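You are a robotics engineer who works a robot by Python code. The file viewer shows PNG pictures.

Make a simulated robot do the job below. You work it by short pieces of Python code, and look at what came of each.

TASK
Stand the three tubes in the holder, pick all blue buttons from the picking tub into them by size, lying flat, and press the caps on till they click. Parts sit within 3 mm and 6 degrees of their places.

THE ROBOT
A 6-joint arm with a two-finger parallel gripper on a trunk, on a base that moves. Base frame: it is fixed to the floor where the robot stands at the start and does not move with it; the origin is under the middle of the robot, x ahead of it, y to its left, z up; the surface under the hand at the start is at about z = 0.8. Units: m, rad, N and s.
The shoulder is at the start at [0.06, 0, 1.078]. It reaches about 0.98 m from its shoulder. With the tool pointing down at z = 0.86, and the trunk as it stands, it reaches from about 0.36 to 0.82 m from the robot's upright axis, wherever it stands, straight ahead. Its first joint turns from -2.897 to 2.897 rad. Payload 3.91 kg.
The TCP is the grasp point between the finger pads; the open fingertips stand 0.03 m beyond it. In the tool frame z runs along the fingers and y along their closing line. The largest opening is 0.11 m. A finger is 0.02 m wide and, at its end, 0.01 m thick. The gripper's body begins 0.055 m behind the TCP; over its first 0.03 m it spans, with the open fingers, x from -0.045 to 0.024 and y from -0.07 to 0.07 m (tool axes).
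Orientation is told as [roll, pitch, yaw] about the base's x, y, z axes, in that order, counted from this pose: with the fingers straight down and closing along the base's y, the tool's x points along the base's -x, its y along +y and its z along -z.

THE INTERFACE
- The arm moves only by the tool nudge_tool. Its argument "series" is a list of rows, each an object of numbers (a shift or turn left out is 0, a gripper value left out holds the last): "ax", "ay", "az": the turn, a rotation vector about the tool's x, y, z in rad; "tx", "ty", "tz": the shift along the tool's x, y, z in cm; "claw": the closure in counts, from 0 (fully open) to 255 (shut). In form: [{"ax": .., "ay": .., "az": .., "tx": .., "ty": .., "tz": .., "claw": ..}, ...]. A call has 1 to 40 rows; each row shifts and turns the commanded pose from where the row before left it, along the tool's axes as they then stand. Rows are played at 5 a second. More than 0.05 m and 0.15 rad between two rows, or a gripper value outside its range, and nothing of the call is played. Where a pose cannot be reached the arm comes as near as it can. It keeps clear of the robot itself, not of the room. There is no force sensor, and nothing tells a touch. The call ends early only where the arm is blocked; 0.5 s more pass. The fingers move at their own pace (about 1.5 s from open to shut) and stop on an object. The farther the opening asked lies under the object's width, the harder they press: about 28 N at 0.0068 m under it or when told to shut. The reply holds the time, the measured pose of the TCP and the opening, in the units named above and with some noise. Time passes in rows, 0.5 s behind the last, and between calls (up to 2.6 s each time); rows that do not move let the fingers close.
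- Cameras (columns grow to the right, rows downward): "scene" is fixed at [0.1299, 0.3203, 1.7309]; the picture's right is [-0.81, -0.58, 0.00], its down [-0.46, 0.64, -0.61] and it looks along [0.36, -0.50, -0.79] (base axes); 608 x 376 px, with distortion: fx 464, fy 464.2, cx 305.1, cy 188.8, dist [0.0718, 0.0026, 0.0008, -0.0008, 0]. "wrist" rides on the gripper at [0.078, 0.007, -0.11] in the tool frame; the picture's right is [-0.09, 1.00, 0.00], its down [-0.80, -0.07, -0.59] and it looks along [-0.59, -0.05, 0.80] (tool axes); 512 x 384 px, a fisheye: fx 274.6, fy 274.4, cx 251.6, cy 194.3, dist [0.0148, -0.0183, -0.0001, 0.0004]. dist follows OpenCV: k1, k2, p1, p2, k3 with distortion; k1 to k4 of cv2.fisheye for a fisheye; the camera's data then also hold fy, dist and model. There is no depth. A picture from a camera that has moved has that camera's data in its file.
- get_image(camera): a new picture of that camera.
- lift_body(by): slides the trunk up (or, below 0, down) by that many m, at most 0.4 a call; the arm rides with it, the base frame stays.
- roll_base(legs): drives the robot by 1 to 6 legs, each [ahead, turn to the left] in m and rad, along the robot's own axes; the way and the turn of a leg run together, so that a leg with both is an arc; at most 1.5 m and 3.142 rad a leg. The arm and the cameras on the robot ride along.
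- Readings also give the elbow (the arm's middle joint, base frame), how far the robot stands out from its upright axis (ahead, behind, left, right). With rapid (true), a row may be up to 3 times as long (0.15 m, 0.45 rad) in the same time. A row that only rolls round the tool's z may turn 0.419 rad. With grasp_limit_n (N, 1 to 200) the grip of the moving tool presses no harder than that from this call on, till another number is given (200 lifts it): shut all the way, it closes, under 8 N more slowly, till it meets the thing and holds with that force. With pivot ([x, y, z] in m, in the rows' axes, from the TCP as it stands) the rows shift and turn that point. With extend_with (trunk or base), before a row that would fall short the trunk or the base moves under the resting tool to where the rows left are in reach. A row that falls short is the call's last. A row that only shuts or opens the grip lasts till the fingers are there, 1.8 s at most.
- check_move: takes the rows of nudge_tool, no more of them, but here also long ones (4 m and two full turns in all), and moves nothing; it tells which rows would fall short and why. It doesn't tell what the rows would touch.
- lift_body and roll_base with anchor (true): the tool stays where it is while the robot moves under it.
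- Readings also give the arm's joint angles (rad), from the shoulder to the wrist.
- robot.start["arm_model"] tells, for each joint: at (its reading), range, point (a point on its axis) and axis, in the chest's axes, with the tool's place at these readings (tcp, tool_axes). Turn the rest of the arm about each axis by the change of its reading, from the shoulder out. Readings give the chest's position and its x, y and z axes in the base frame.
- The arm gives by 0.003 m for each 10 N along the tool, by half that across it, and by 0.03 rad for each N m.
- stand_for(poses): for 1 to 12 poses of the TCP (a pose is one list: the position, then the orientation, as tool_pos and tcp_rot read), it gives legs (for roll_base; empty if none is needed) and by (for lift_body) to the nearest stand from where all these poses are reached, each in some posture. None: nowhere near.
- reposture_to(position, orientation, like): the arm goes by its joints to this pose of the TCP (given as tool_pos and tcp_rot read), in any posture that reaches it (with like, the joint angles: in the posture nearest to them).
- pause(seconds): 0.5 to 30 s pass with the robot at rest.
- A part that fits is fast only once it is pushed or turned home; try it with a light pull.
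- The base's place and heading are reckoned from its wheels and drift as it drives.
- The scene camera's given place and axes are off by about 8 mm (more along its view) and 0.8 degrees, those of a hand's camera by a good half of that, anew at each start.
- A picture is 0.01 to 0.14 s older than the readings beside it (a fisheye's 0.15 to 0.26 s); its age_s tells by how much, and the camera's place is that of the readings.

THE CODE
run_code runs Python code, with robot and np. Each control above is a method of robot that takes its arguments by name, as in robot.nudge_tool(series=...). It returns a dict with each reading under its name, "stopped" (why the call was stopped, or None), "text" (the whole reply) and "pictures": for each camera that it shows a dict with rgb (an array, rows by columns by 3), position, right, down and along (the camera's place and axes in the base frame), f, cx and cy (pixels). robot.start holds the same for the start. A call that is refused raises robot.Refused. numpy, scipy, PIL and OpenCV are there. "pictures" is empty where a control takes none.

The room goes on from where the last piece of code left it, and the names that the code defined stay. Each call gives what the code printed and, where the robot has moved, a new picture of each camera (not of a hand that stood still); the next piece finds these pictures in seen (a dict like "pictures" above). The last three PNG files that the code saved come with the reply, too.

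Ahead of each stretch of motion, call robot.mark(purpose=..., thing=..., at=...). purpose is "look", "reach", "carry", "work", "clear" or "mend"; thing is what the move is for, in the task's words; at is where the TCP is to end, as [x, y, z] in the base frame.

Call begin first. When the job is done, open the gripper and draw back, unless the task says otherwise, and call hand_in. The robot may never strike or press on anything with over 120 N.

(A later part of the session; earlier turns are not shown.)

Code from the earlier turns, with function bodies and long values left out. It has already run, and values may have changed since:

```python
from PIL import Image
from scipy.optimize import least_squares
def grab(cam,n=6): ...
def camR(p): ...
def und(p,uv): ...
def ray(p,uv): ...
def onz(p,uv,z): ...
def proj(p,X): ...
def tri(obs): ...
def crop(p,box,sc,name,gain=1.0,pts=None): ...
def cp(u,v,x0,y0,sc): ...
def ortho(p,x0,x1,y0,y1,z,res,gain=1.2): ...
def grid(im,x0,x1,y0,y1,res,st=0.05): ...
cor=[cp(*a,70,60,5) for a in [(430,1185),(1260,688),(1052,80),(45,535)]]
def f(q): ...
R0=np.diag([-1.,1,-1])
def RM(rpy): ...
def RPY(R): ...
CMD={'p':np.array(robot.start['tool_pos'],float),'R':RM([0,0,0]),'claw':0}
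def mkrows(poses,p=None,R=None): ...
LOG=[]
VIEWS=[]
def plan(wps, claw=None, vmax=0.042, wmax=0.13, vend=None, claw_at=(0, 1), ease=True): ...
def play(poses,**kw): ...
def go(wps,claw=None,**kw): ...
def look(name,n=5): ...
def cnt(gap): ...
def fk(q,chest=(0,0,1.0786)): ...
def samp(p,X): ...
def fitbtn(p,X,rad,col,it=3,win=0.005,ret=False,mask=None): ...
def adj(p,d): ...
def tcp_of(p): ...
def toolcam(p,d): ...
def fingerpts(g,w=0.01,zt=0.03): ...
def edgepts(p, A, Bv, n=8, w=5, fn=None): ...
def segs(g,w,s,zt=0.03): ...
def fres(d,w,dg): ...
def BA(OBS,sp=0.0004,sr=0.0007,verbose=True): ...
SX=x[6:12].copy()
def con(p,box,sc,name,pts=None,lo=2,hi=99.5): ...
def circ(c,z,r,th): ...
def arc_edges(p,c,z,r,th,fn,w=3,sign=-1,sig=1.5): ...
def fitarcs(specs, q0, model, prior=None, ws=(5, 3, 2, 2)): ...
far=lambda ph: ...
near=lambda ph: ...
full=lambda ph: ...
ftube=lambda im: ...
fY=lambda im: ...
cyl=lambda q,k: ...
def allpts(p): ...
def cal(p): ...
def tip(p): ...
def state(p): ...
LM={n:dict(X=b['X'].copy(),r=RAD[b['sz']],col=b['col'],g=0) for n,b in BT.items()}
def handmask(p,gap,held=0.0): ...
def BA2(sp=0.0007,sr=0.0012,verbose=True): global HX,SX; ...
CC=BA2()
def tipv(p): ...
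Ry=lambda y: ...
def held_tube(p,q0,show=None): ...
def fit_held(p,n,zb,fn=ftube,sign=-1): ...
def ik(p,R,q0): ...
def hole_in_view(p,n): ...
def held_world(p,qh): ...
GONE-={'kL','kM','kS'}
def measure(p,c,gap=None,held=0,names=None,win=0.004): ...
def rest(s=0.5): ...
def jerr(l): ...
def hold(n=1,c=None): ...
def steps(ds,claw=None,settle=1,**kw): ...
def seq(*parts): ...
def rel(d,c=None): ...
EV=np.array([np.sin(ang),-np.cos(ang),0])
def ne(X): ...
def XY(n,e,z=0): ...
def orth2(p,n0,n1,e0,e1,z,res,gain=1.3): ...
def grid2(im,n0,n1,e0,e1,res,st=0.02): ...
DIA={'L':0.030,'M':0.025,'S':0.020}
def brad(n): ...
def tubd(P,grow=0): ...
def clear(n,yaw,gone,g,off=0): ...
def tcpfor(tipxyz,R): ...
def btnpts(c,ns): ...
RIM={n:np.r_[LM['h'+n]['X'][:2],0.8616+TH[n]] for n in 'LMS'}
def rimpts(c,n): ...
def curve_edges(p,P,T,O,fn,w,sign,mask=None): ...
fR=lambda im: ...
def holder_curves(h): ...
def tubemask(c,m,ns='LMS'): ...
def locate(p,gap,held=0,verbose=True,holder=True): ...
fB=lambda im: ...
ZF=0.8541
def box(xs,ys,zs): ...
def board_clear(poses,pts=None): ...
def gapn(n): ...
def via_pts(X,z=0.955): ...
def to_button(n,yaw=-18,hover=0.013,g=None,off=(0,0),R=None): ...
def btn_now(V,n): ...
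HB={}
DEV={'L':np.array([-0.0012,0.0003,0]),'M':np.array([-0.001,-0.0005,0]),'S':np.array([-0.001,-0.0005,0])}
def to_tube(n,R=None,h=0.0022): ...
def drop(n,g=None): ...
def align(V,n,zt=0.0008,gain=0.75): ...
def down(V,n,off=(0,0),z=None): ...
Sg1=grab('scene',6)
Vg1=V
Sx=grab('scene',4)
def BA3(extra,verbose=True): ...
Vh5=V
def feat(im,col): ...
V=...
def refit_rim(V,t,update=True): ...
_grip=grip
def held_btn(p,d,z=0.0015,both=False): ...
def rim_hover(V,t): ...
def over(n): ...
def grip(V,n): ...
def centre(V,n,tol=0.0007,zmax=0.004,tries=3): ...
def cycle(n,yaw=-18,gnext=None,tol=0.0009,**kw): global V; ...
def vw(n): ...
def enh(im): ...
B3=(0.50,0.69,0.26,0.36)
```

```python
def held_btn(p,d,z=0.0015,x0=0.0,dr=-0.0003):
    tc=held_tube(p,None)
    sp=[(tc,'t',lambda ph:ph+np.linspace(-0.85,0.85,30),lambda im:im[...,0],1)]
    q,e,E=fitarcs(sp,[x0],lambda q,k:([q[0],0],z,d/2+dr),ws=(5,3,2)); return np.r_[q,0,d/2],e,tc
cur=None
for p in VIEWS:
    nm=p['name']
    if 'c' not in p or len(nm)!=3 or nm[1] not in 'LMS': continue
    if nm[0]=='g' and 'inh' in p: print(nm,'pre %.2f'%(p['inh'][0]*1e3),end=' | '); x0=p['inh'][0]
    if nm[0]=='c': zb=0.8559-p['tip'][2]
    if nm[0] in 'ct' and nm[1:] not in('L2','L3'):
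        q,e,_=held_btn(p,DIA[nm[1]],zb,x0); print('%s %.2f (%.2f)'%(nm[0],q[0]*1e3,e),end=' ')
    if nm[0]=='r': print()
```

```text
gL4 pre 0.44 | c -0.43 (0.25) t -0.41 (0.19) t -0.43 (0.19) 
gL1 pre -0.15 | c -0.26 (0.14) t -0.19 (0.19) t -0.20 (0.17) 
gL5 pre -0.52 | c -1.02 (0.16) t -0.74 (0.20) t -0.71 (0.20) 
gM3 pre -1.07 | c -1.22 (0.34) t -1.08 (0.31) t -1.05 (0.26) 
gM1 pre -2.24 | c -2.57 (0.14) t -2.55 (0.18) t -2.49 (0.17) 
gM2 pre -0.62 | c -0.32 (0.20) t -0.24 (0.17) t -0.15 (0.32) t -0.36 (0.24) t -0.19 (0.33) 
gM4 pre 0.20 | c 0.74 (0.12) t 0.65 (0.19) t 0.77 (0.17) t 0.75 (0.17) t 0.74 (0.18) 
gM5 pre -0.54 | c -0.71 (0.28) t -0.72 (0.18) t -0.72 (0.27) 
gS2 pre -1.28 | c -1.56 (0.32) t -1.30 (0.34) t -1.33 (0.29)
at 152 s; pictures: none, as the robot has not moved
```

```python
def grip(V,n,press=0.0003):
    inh=V['inh']; dz=V['tip'][2]-V.get('zgoal',ZF); assert dz<0.0035
    ps=(rel([0,0,-dz-press]) if dz>0.0008 else []); ps=ps+[((ps[-1][0] if ps else CMD['p'].copy()),CMD['R'],255)]
    r=play(ps); V=look('c'+n); locate(V,r['finger_gap'],0.003); d=2*brad(n)
    con(V,(205,110,305,200),8,'c.png')
    assert d-0.0035<r['finger_gap']<d+0.0005
    zb=(R0@V['Rt'].T@(np.r_[LM[n]['X'][:2],0.8558]-V['tip']))[2]; q,e,tc=held_btn(V,d,zb,inh[0]); print('held',np.round(q*1e3,2),'zb %.1f'%(zb*1e3)); GONE.add(n)
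    HB.update(n=n,q=q,zb=zb,Rb=V['Rt'].copy(),xs=[]); return V
def over(n):
    t=n[0]; V=look('t'+n); c=locate(V,LOG[-1]['finger_gap'],0.003); q,e,tc=held_btn(V,2*brad(n),HB['zb'],HB['q'][0])
    HB['xs'].append(q[0]+0.0001); qx=float(np.median(HB['xs'][-3:]))
    rq,re=rim_hover(V,t)
    if re<0.25 and np.hypot(*(rq-LM['h'+t]['X'][:2]))<0.002: RIM[t][:2]=0.75*rq+0.25*RIM[t][:2]
    B_=held_world(V,np.r_[qx,0,HB['zb']]); o=B_-RIM[t]; o[2]=V['tip'][2]-RIM[t][2]-HB.get('low',0); V['off']=o
    print('held',np.round(q*1e3,2),'rim',np.round((rq-LM['h'+t]['X'][:2])*1e3,2),round(re,2),'off mm',np.round(o*1e3,2)); con(V,(210,100,300,195),8,'a.png',rimpts(c,t)); return V
DEV['S']=np.array([-0.0018,-0.0009,-0.0008])
V=to_button('S4',-22,g=0.026,off=(0.004,-0.002),hover=0.02)
X=btn_now(V,'S4'); print(ne(X),ne(V['tip']))
crop(V,(100,40,400,240),4,'a.png',1.7)
```

```text
clear [0.057 0.193]
t=154.8 n=15 pos [ 0.3026 -0.408   0.9015] err mm [ 0.1 -2.6 -2.6] rot [0.003, 0.002, -0.387] gap 0.0258 chest z 1.0783  
hS4 tip [ 0.306  -0.4081  0.8706] rpy [ 0.0053 -0.0013 -0.3931] n 3 0 med 0.23 | tip-cmd [ 3.5 -2.7 -3.5] tip-cam [ 1.2 -0.5 -1.5] tip-fk [ 2.5 -1.4 -2. ]
S4 at [ 0.2981 -0.4068  0.8556] moved [ 0.  -0.1] d 18.5 n 71
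[0.4092 0.2948] [0.4171 0.2935]
at 155 s; pictures: scene, wrist, a.png
```

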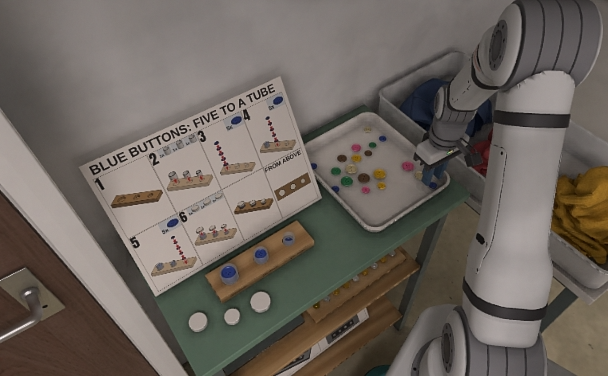

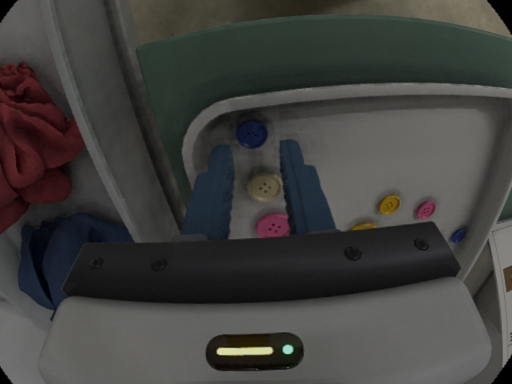

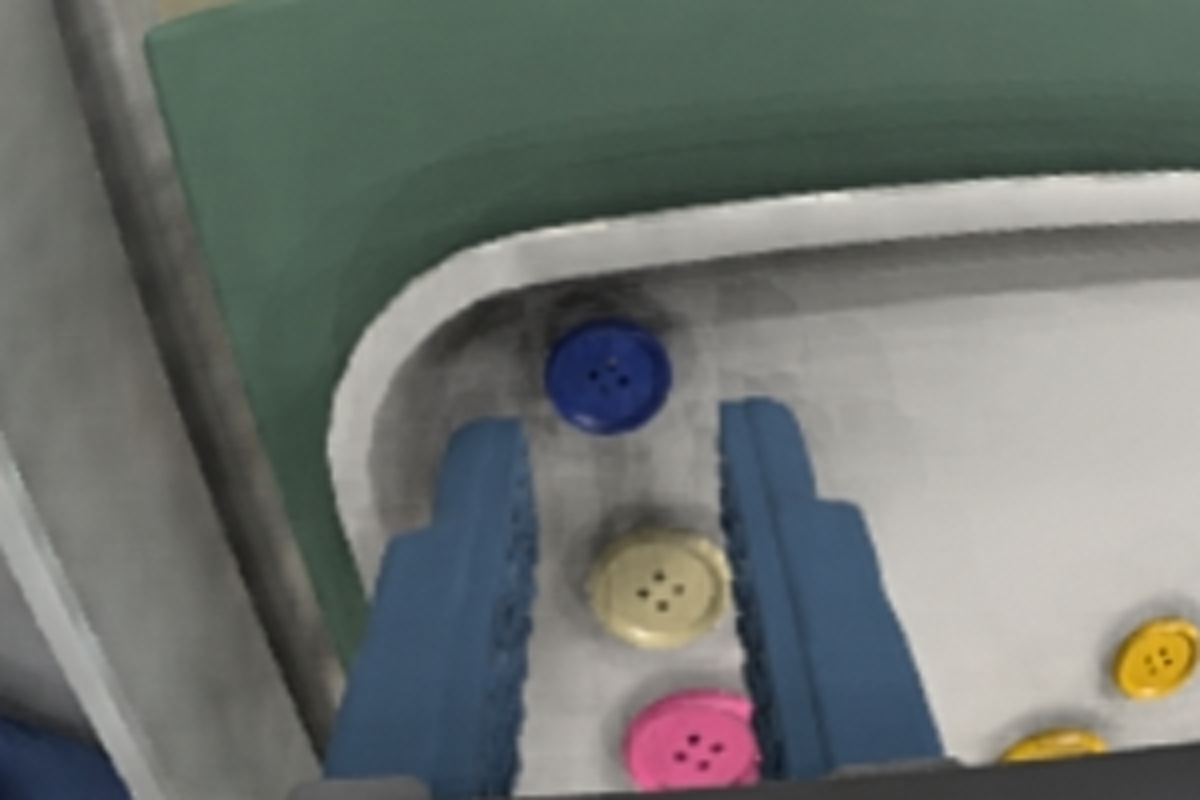

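```python
V=down(V,'S4',off=(0.0035,-0.0003))
crop(V,(170,90,340,220),6,'a.png',1.8)
```

```text
S4 at [ 0.2981 -0.4068  0.8556] moved [ 0.  -0.1] d 18.5 n 71
t=155.8 n=5 pos [ 0.2982 -0.4059  0.8875] err mm [-0.9 -0.9  0.4] rot [0.003, 0.002, -0.387] gap 0.0258 chest z 1.0783  
gS4 tip [ 0.3    -0.405   0.8561] rpy [ 0.002   0.0003 -0.3864] n 0 0 med 0.00 | tip-cmd [ 0.9  0.  -1. ] tip-cam [0. 0. 0.] tip-fk [ 1.3  0.1 -1.6]
S4 at [ 0.2964 -0.4057  0.8556] moved [-1.6  1. ] d 18.6 n 69
offset in hand [-3.  -2.  -0.5]
at 156 s; pictures: scene, wrist, a.png
```

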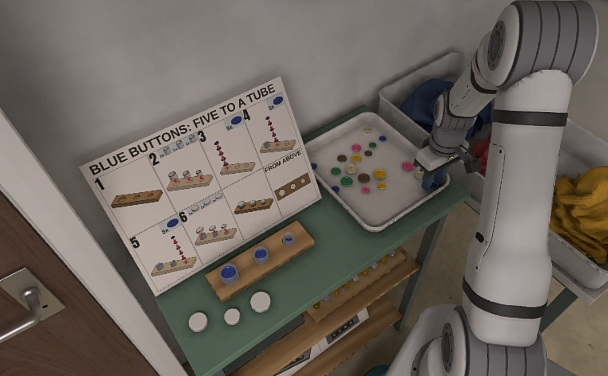

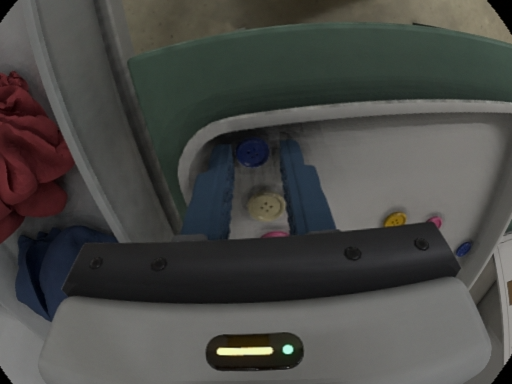

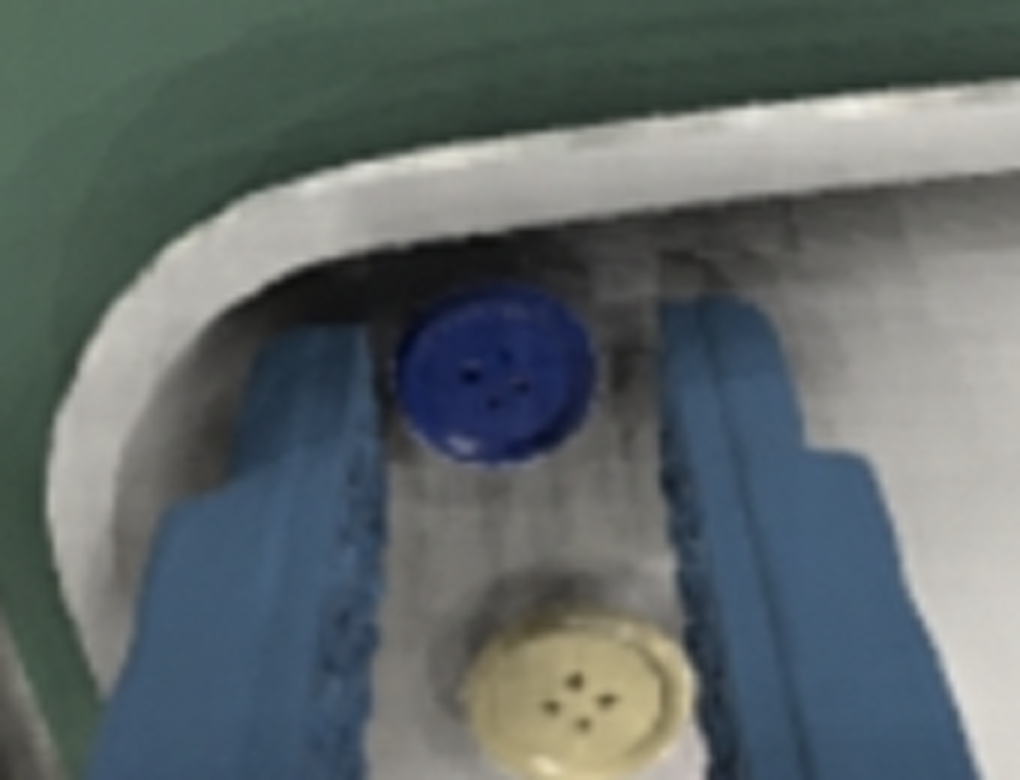

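```python
def _measure(p,c,gap=None,held=0,names=None,win=0.004):
    m=handmask(p,gap,held) if gap is not None else np.zeros(p['rgb'].shape[:2],np.uint8); out={}; t_=np.linspace(0,6.28,24); H,Wd=m.shape
    free=lambda uv,t=None:(m[np.clip(np.round(uv[:,1]).astype(int),0,H-1),np.clip(np.round(uv[:,0]).astype(int),0,Wd-1)]==0)
    for n,l in LM.items():
        if n in GONE or (names is not None and n not in names): continue
        if (l['X']-c['position'])@c['along']<0.03: continue
        if held and np.linalg.norm((l['X']-tip(p)[0])[:2])<0.01: continue
        uv=proj(c,circ(l['X'],l['X'][2],l['r']+0.0005,t_))
        if uv.min()<0 or uv[:,0].max()>=Wd or uv[:,1].max()>=H or free(uv).mean()<0.7: continue
        a=fitbtn(c,l['X'],l['r'],l['col'],win=win,mask=free)
        if a and -0.0008<a['r']-l['r']<0.0015 and a['n']>=28 and np.linalg.norm(a['X']-l['X'])<0.005: out[n]=a['uv']
    return out
c=locate(V,0.0258); print(list(V['obs'])); X=btn_now(V,'S4'); V['inh']=R0@V['Rt'].T@(X-V['tip']); print(V['inh']*1e3)
```

```text
gS4 tip [ 0.3017 -0.4061  0.8558] rpy [ 0.0019  0.0002 -0.3867] n 2 0 med 0.24 | tip-cmd [ 2.5 -1.  -1.3] tip-cam [ 1.7 -1.1 -0.2] tip-fk [ 2.9 -1.  -1.8]
['S4', 'cM']
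S4 at [ 0.298  -0.4068  0.8556] moved [-0.1 -0. ] d 18.6 n 69
[-3.1189 -2.0052 -0.2367]
at 156 s; pictures: none, as the robot has not moved
```

```python
r=steps([[0,0,-0.0025]],settle=1)
r=play(hold(1,255))
Vc=look('cS4'); locate(Vc,r['finger_gap'],0.003); print(list(Vc['obs']))
con(Vc,(205,110,305,200),8,'c.png')
zb=0.8558-Vc['tip'][2]; print(zb,held_btn(Vc,0.02,0.0016,-0.003)[:2])
```

```text
t=156.4 n=2 pos [ 0.2984 -0.4059  0.8842] err mm [-0.7 -0.9 -0.4] rot [0.003, 0.002, -0.387] gap 0.0258 chest z 1.0783  
t=157.4 n=1 pos [ 0.2984 -0.4059  0.8839] err mm [-0.7 -0.9 -0.7] rot [0.003, 0.002, -0.387] gap 0.0189 chest z 1.0783  
cS4 tip [ 0.2999 -0.4059  0.8543] rpy [ 0.0018 -0.0005 -0.3883] n 0 0 med 0.00 | tip-cmd [ 0.8 -0.9 -0.3] tip-cam [0. 0. 0.] tip-fk [ 1.5 -1.2 -0.5]
[]
0.001481897295292689 (array([-0.0027,  0.    ,  0.01  ]), 0.21203888198828952)
at 157 s; pictures: scene, wrist, c.png
```

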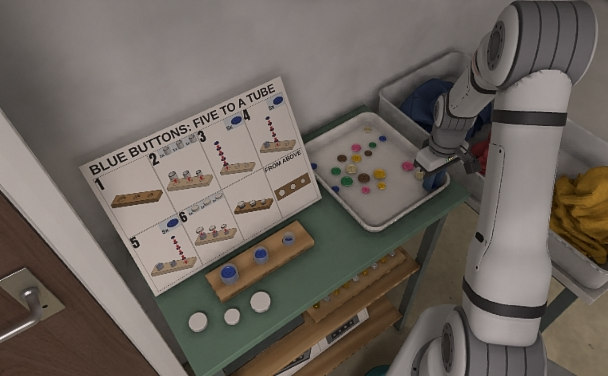

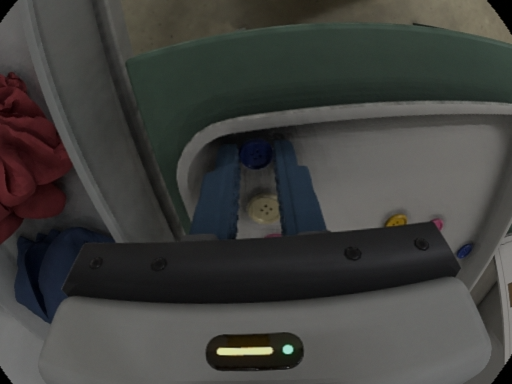

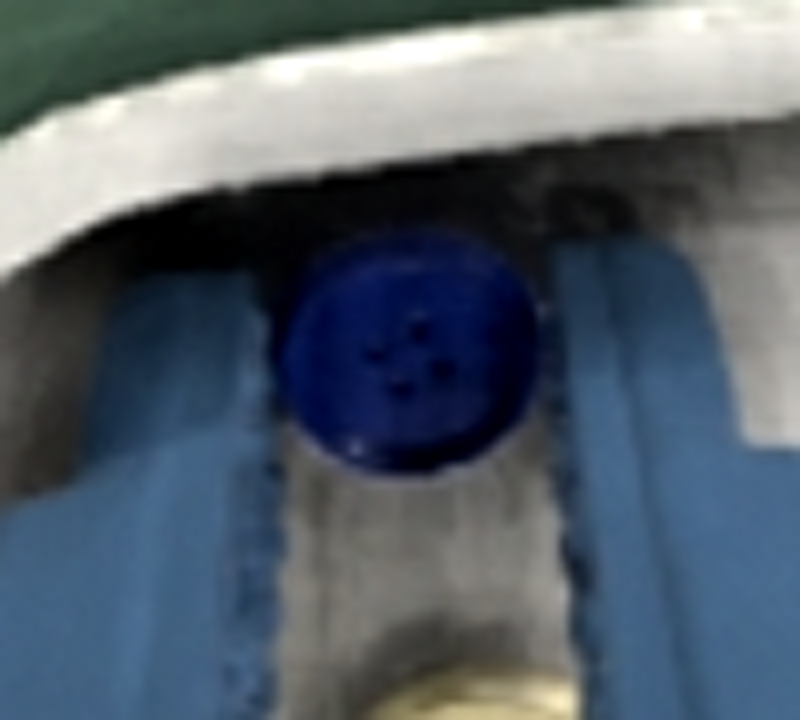

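```python
GONE.add('S4'); HB.update(n='S4',q=np.array([-0.0027,0,0.01]),zb=0.0017,xs=[])
V=to_tube('S4',h=0.0033); V,ok=centre(V,'S4',tol=0.00075)
if ok: V=drop('S4',0.028); refit_rim(V,'S')
```

```text
clear [0.053 0.192]
t=160.5 n=15 pos [ 0.4818 -0.0797  0.9191] err mm [-0.2 -0.7 -1.6] rot [0.0, 0.001, -0.314] gap 0.0189 chest z 1.0783  
tS4 tip [ 0.4825 -0.0809  0.8908] rpy [-0.004   0.0037 -0.3107] n 10 157 med 0.64 | tip-cmd [ 0.5 -1.9  0.1] tip-cam [-0.5  0.2  0.6] tip-fk [ 0.7 -1.  -0.1]
held [-2.57  0.   10.  ] rim [-0.3   0.22] 0.16 off mm [ 2.05 -1.08  4.18]
t=161.4 n=4 pos [ 0.4793 -0.0792  0.9188] err mm [-1.1 -0.9 -0.3] rot [0.0, 0.001, -0.313] gap 0.0189 chest z 1.0783  
tS4 tip [ 0.4803 -0.0796  0.8899] rpy [-0.0036  0.0031 -0.31  ] n 10 159 med 0.67 | tip-cmd [-0.1 -1.3  0.7] tip-cam [-0.6  0.6  0.5] tip-fk [ 0.4 -0.5 -0.1]
held [-2.57  0.   10.  ] rim [-0.26  0.44] 0.16 off mm [-0.33  0.03  3.26]
t=162.2 n=2 pos [ 0.4797 -0.0792  0.9184] err mm [-0.7 -0.9 -0.7] rot [0.0, 0.001, -0.313] gap 0.0279 chest z 1.0783  
rS4 tip [ 0.4807 -0.0796  0.8894] rpy [-0.004   0.004  -0.3099] n 9 154 med 0.65 | tip-cmd [ 0.3 -1.3  0.3] tip-cam [-0.6  0.5  0.6] tip-fk [ 0.6 -0.5  0. ]
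rim S shift [ 0.33 -0.08] e 0.09
at 162 s; pictures: scene, wrist, a.png, b.png
```

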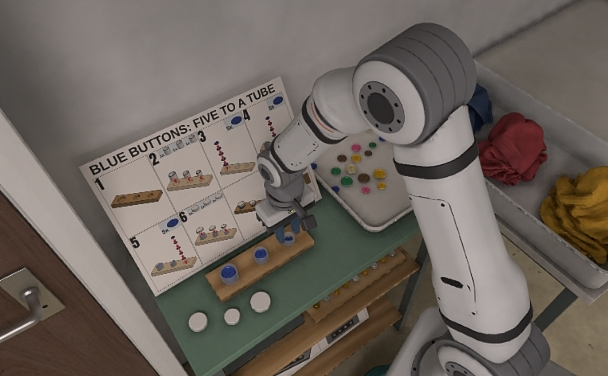

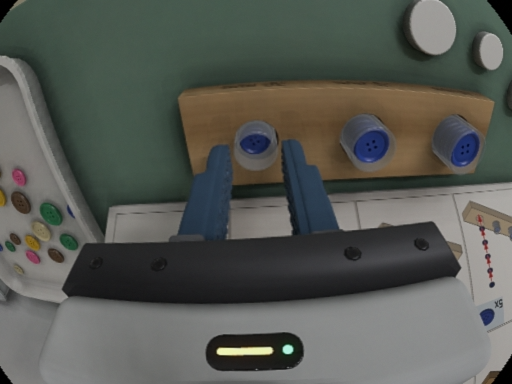

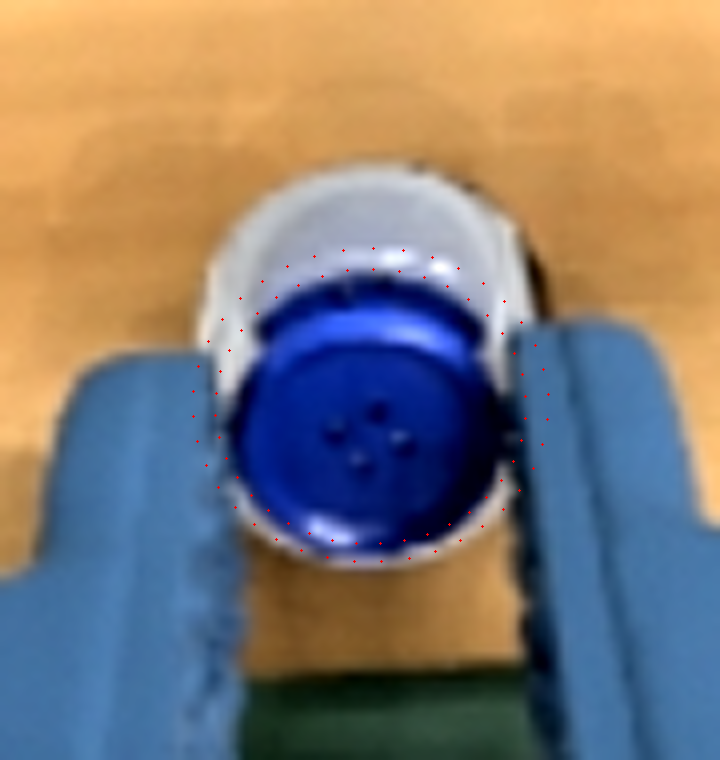

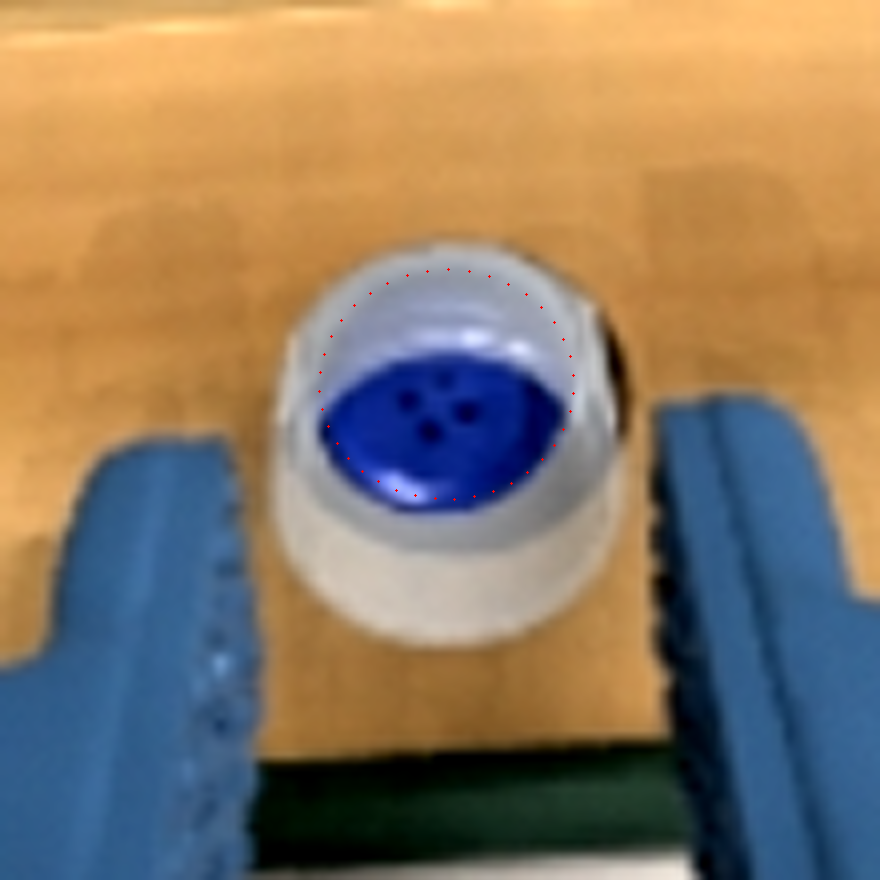

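```python
_meas2=_measure
def _measure(p,c,gap=None,held=0,names=None,win=0.004):
    if c['position']@EV<0.0: return {}
    return _meas2(p,c,gap,held,names,win)
DEV['S']=np.array([-0.0008,-0.0012,-0.0003])
print(robot.check_move(series=mkrows([(tcpfor(LM['S3']['X']+[0,0,0.05],Ry(-108)),Ry(-108),None),(tcpfor(LM['S3']['X'],Ry(-108)),Ry(-108),None)]))['text'])
V=to_button('S3',-108,g=0.028,off=(0,-0.0025),hover=0.016)
X=btn_now(V,'S3'); print(ne(X),ne(V['tip']))
crop(V,(100,40,400,240),4,'a.png',1.7)
```

```text
every row is in reach
clear [0.056 0.057]
t=166.0 n=18 pos [ 0.4712 -0.4705  0.8992] err mm [-1.4  1.1 -0.9] rot [0.001, 0.001, -1.888] gap 0.0279 chest z 1.0783  
hS3 tip [ 0.4752 -0.4725  0.8696] rpy [ 0.004  -0.0021 -1.8967] n 9 0 med 0.74 | tip-cmd [ 2.6 -0.9 -0.5] tip-cam [ 0.8 -0.2  0.5] tip-fk [ 1.4 -1.3 -1.2]
S3 at [ 0.4719 -0.4746  0.8556] moved [0.1 0.1] d 18.5 n 69
[0.5954 0.3055] [0.5979 0.3025]
at 166 s; pictures: scene, wrist, a.png
```

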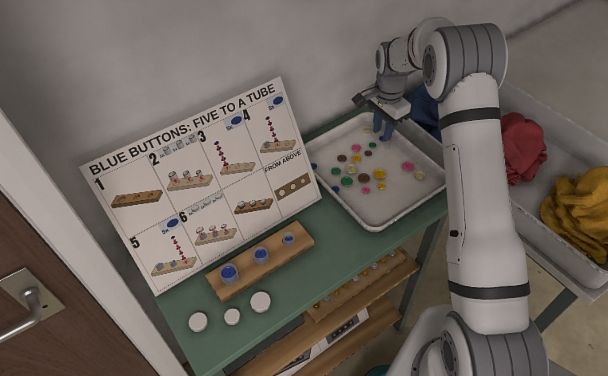

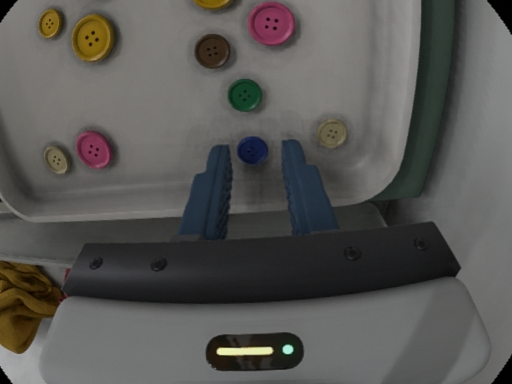

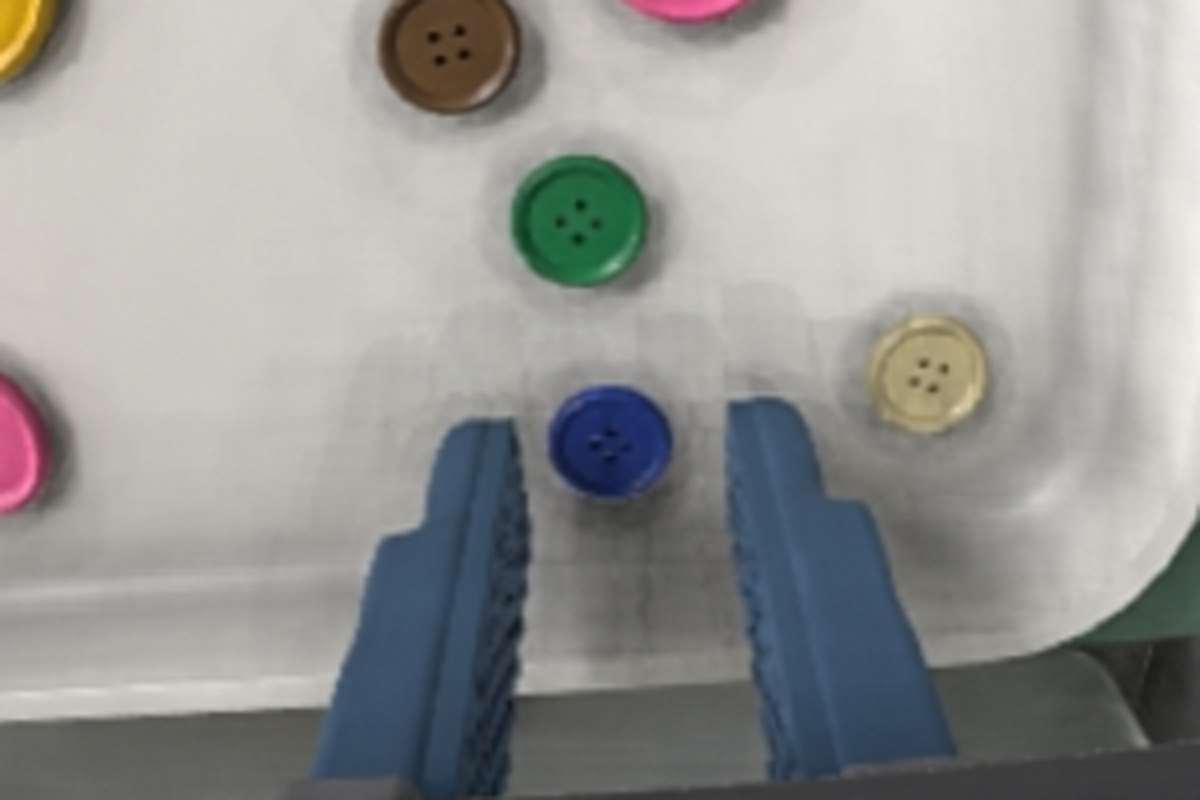

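```python
V=down(V,'S3',off=(0,-0.0015)); assert abs(V['inh'][1])<0.0038
V=grip(V,'S3'); V=to_tube('S3',h=0.0033); V,ok=centre(V,'S3',tol=0.00075)
if ok: V=drop('S3',0.028); refit_rim(V,'S')
```

```text
S3 at [ 0.4719 -0.4746  0.8556] moved [0.1 0.1] d 18.5 n 69
t=167.1 n=5 pos [ 0.4691 -0.4717  0.8844] err mm [-1.4  0.4  0.3] rot [0.003, 0.001, -1.888] gap 0.028 chest z 1.0783  
gS3 tip [ 0.4725 -0.4738  0.854 ] rpy [ 0.005   0.0004 -1.8949] n 8 0 med 1.03 | tip-cmd [ 2.  -1.7 -0.1] tip-cam [ 3.1 -1.9 -0.8] tip-fk [ 2.  -1.5 -1.5]
S3 at [ 0.4718 -0.4745  0.8556] moved [0.  0.2] d 18.6 n 68
offset in hand [ 0.8 -0.4  1.5]
t=168.1 n=1 pos [ 0.4693 -0.4718  0.8844] err mm [-1.2  0.3  0.3] rot [0.001, 0.001, -1.888] gap 0.0188 chest z 1.0783  
cS3 tip [ 0.472  -0.4738  0.8539] rpy [ 0.004  0.    -1.896] n 7 0 med 1.02 | tip-cmd [ 1.5 -1.7 -0.2] tip-cam [ 2.5 -1.7 -0.9] tip-fk [ 2.1 -1.6 -1.7]
held [ 0.33  0.   10.  ] zb 1.9
clear [0.056 0.059]
t=172.0 n=19 pos [ 0.4765 -0.0779  0.9172] err mm [-2.6 -0.3 -3. ] rot [-0.002, -0.004, -0.313] gap 0.0188 chest z 1.0783  
tS3 tip [ 0.4779 -0.0783  0.889 ] rpy [-0.0032 -0.0011 -0.3133] n 0 161 med 0.36 | tip-cmd [-1.2 -0.6 -1.2] tip-cam [-0.9  1.  -0.3] tip-fk [ 0.2 -0.7 -0.3]
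held [ 0.64  0.   10.  ] rim [-1.04  0.28] 0.15 off mm [0.76 0.47 2.4 ]
t=172.9 n=4 pos [ 0.478  -0.0778  0.9184] err mm [-0.5  0.2 -1.8] rot [-0.002, -0.003, -0.313] gap 0.0188 chest z 1.0783  
tS3 tip [ 0.478  -0.0782  0.889 ] rpy [-0.0035 -0.002  -0.3145] n 0 160 med 0.28 | tip-cmd [-0.5 -0.3 -1.2] tip-cam [-0.7 -0.4 -0.4] tip-fk [-1.2 -0.5 -0.8]
held [ 0.65  0.   10.  ] rim [-0.94  0.38] 0.19 off mm [1.02 0.44 2.36]
t=173.8 n=4 pos [ 0.4777 -0.0776  0.9191] err mm [ 0.   0.6 -1.1] rot [-0.002, -0.003, -0.313] gap 0.0188 chest z 1.0783  
tS3 tip [ 0.4773 -0.0788  0.8897] rpy [-0.003  -0.0021 -0.3146] n 0 161 med 0.29 | tip-cmd [-0.3 -0.6 -0.5] tip-cam [-0.6 -0.4  0.7] tip-fk [-0.4 -0.4 -0.5]
held [ 0.63  0.   10.  ] rim [-1.01  0.28] 0.23 off mm [ 0.43 -0.1   3.08]
t=174.6 n=2 pos [ 0.4759 -0.0787  0.9187] err mm [-1.8 -0.5 -1.5] rot [-0.002, -0.003, -0.313] gap 0.0281 chest z 1.0783  
rS3 tip [ 0.4766 -0.0793  0.8895] rpy [-0.0041 -0.0019 -0.315 ] n 0 155 med 0.33 | tip-cmd [-1.  -1.1 -0.7] tip-cam [-1.   0.3  0.2] tip-fk [-0.4 -0.2 -0.2]
rim S shift [ 0.02 -0.1 ] e 0.13
at 175 s; pictures: scene, wrist, c.png, a.png, b.png
```

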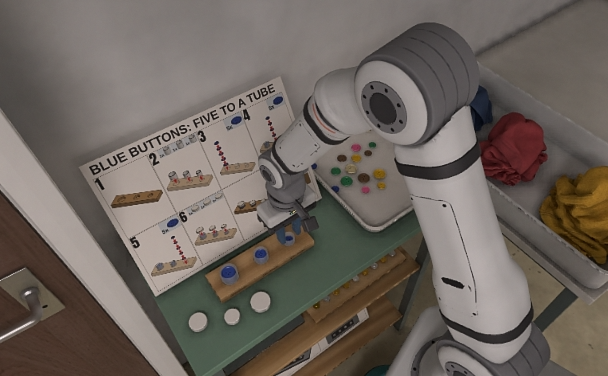

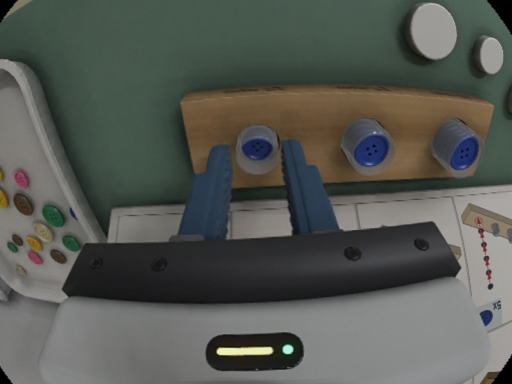

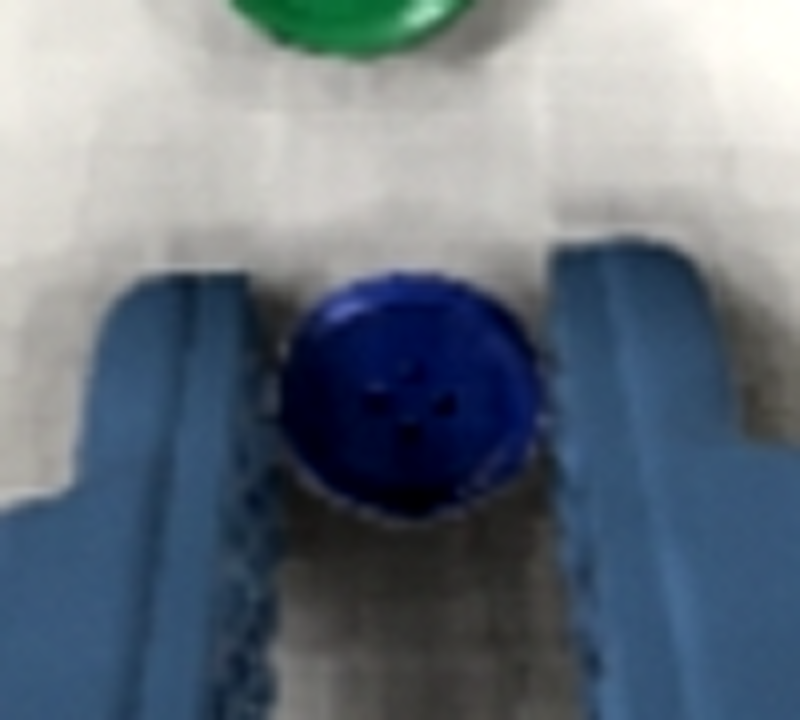

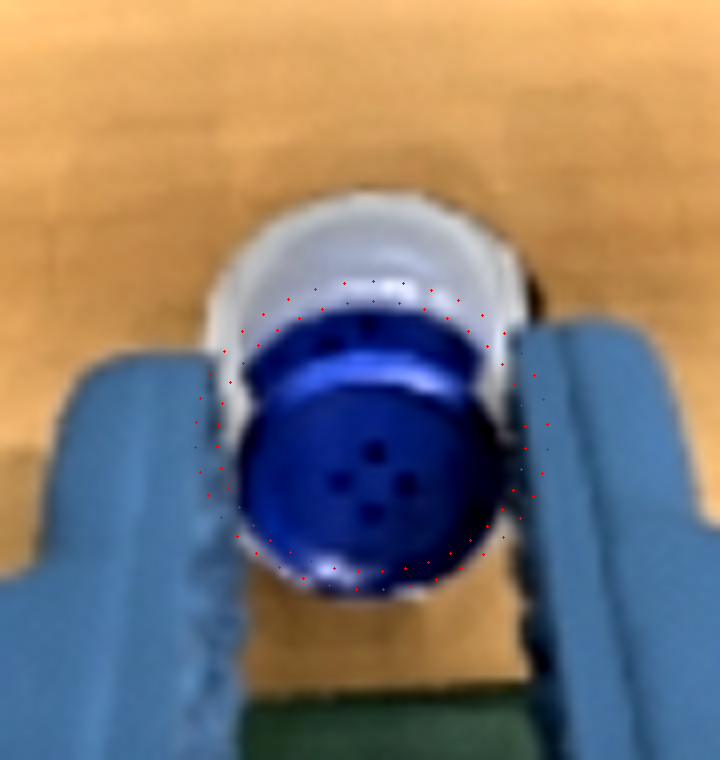

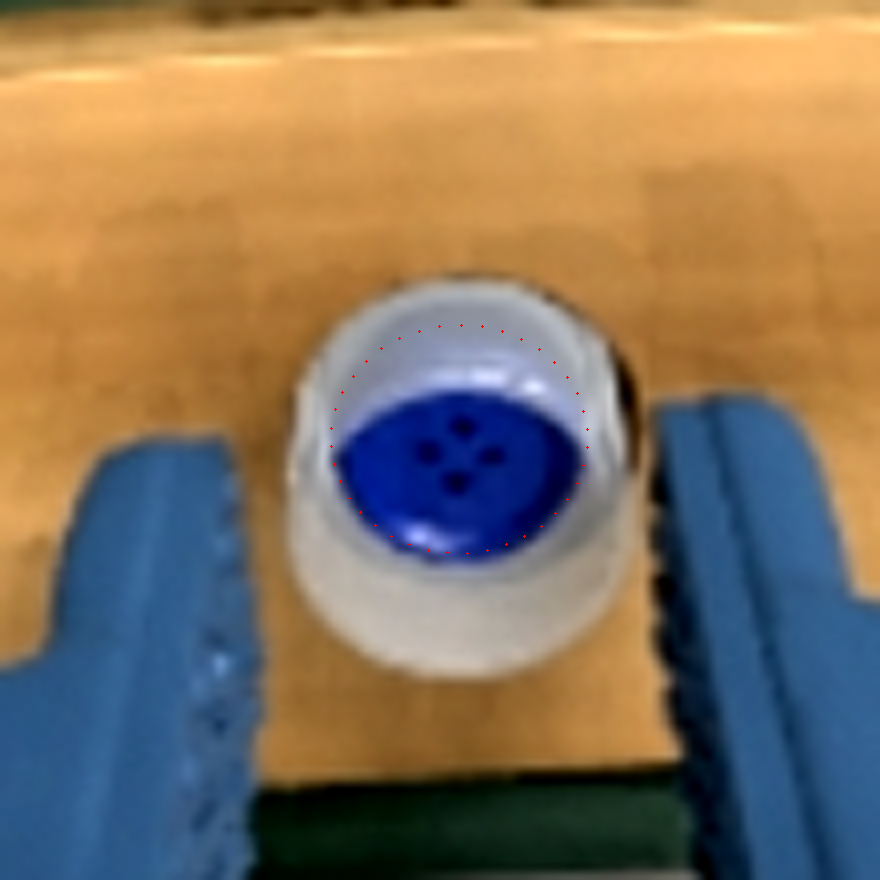

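```python
SC=lambda S:adj(S,SX)
def edges_box(xs,ys,zs):
    P=[]
    for a in xs:
        for b in ys: P+=[[a,b,z] for z in np.linspace(*zs,6)]
    for z in zs:
        for a in xs: P+=[[a,b,z] for b in np.linspace(*ys,10)]
        for b in ys: P+=[[a,b,z] for a in np.linspace(*xs,6)]
    return np.array(P)
def model_pts(Vv):
    P=np.vstack([edges_box((-.045,-.024),(-.022,.022),(-.062,-.09)),edges_box((-.024,.024),(-.07,.07),(-.055,-.085)),np.array([[0.04*np.cos(t),0.04*np.sin(t),z] for t in np.linspace(0,6.28,30) for z in(-.11,-.15)])])
    return Vv['tip']-Vv['Rt'][:,2]*0.03+P@Vv['Rt'].T
crop(Sg1,(340,110,420,225),10,'a.png',1.5,pts=proj(SC(Sg1),model_pts(Vg1)))
# board's right edge: triangulate from scene and hand views
Pt=onz(CC['S0'],cor[1],0.8567)[0]
for nm,uvs in [('hL5',[cp(1345,2,0,0,3),cp(1534,228,0,0,3)])]:
    c=vw(nm)['c']
    a=ray(CC['S0'],cor[1])[0];b=ray(CC['S0'],cor[2])[0];nr=np.cross(a,b)
    for uv in uvs:
        d=ray(c,uv)[0]; s=((CC['S0']['position']-c['position'])@nr)/(d@nr); X=c['position']+s*d; print(ne(X),X[2])
BRn=np.array([0.4893,-0.2237,0.8567]);BLn=np.array([0.6221,0.1722,0.8579]); e_=(BRn-BLn)/np.linalg.norm(BRn-BLn); n_=np.cross([0,0,1],e_)
f=lambda q:(proj(CC['S0'],[P+q[1]*(np.cos(q[0])*np.array([0,0,1])+np.sin(q[0])*n_) for P in(BRn,BLn)])-cor[2:]).ravel()
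r=least_squares(f,[0.5,0.3]); T=BRn+r.x[1]*(np.cos(r.x[0])*np.array([0,0,1])+np.sin(r.x[0])*n_); print(r.x,r.fun,ne(BRn),ne(T),T[2])
crop(Sx,(280,40,380,160),9,'b.png',1.5,pts=proj(SC(Sx),model_pts(Vh5)))
```

```text
[0.566  0.0627] 0.9086784697934077
[0.587  0.0629] 0.9451704322045897
[0.5212 0.2987] [-0.0031  0.0509 -0.4836  0.249 ] [0.5345 0.0615] [0.6832 0.063 ] 1.1157451627862578
at 175 s; pictures: a.png, b.png
```

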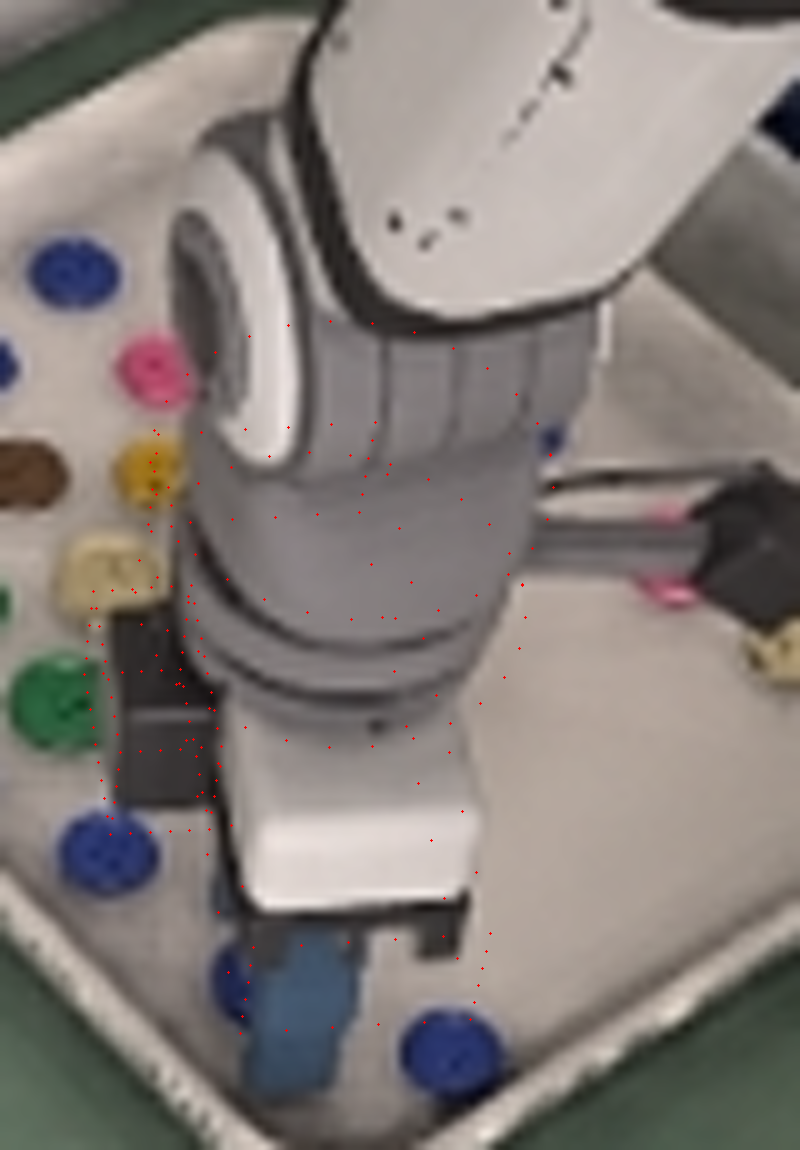

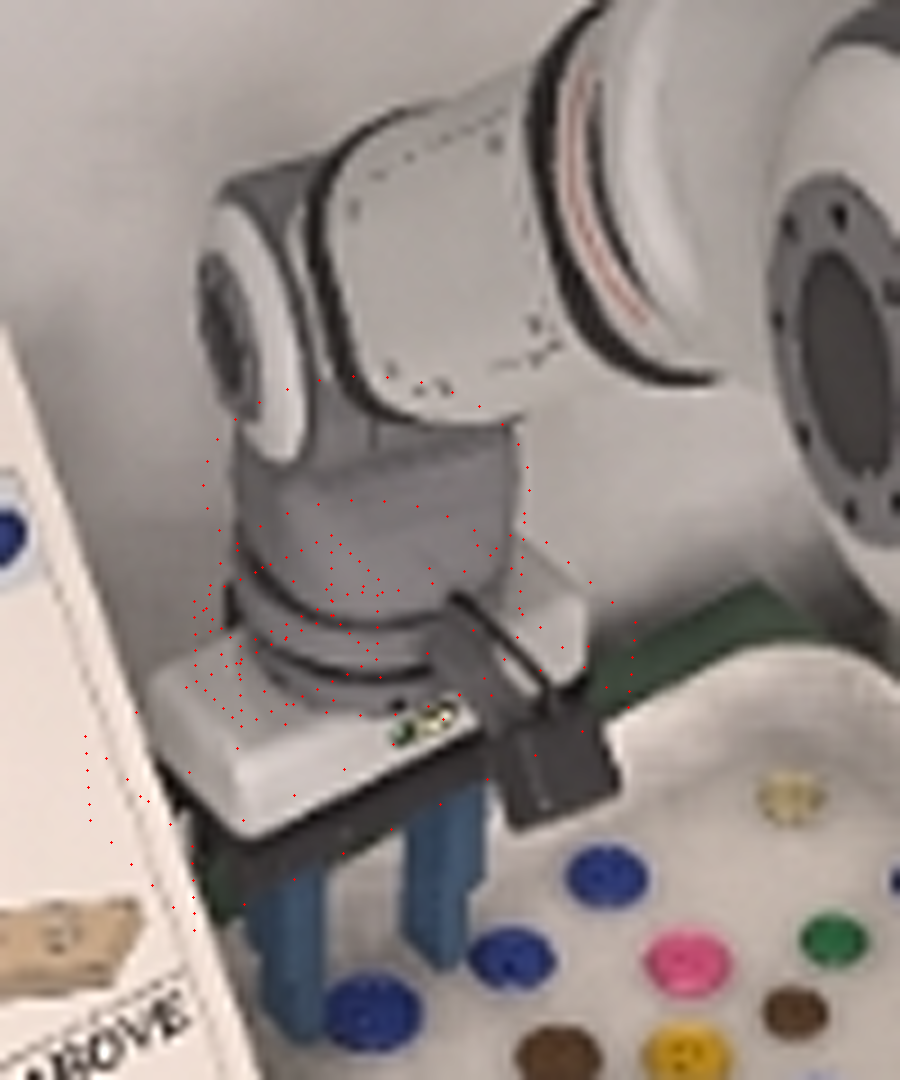

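```python
HANDP=np.vstack([box([-.025,0,.025],np.linspace(-.07,.07,15),[-.055,-.07,-.085,-.10]),box([-.045,-.035],np.linspace(-.022,.022,7),[-.055,-.07,-.085,-.10]),
  box([.06,.105],[-.015,.03],[-.09,-.14]),
  np.array([[(0.04 if z>-.155 else 0.056)*np.cos(t),(0.04 if z>-.155 else 0.056)*np.sin(t),z] for t in np.linspace(0,6.28,24) for z in np.linspace(-.10,-.26,11)]),
  box([-.01,.01],[-.03,.03],[.03,0,-.03])])
VIA={}
_via=via_pts
def via_pts(X,z=0.955):
    for n,v in VIA.items():
        if np.linalg.norm((LM[n]['X']-X)[:2])<0.01: return list(v)
    return _via(X,z)
VIA['S1']=[XY(0.495,0.03,0.948)]
print(robot.check_move(series=mkrows([(tcpfor(LM['S1']['X']+[0,0,0.05],Ry(72)),Ry(72),None),(tcpfor(LM['S1']['X'],Ry(72)),Ry(72),None)]))['text'])
V=to_button('S1',72,g=0.028,off=(0,0.005),hover=0.016)
X=btn_now(V,'S1'); print(ne(X),ne(V['tip']))
crop(V,(100,40,400,240),4,'a.png',1.7); Ss1=grab('scene',4); crop(Ss1,(270,60,400,220),6,'b.png',1.5,pts=proj(SC(Ss1),model_pts(V)))
```

```text
every row is in reach
clear [0.02  0.113]
t=178.2 n=17 pos [ 0.4796 -0.2709  0.899 ] err mm [-0.8 -1.2 -1.1] rot [0.0, 0.0, 1.253] gap 0.0281 chest z 1.0783  
hS1 tip [ 0.4837 -0.273   0.8695] rpy [ 0.0025 -0.0029  1.2494] n 8 0 med 0.83 | tip-cmd [ 3.3 -3.4 -0.6] tip-cam [ 2.6 -1.5 -0.8] tip-fk [ 3.2 -2.9 -1.1]
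S1 at [ 0.4824 -0.2659  0.8556] moved [ 0.5 -0.3] d 18.2 n 60
[0.541  0.1038] [0.5444 0.1102]
at 178 s; pictures: scene, wrist, a.png, b.png
```

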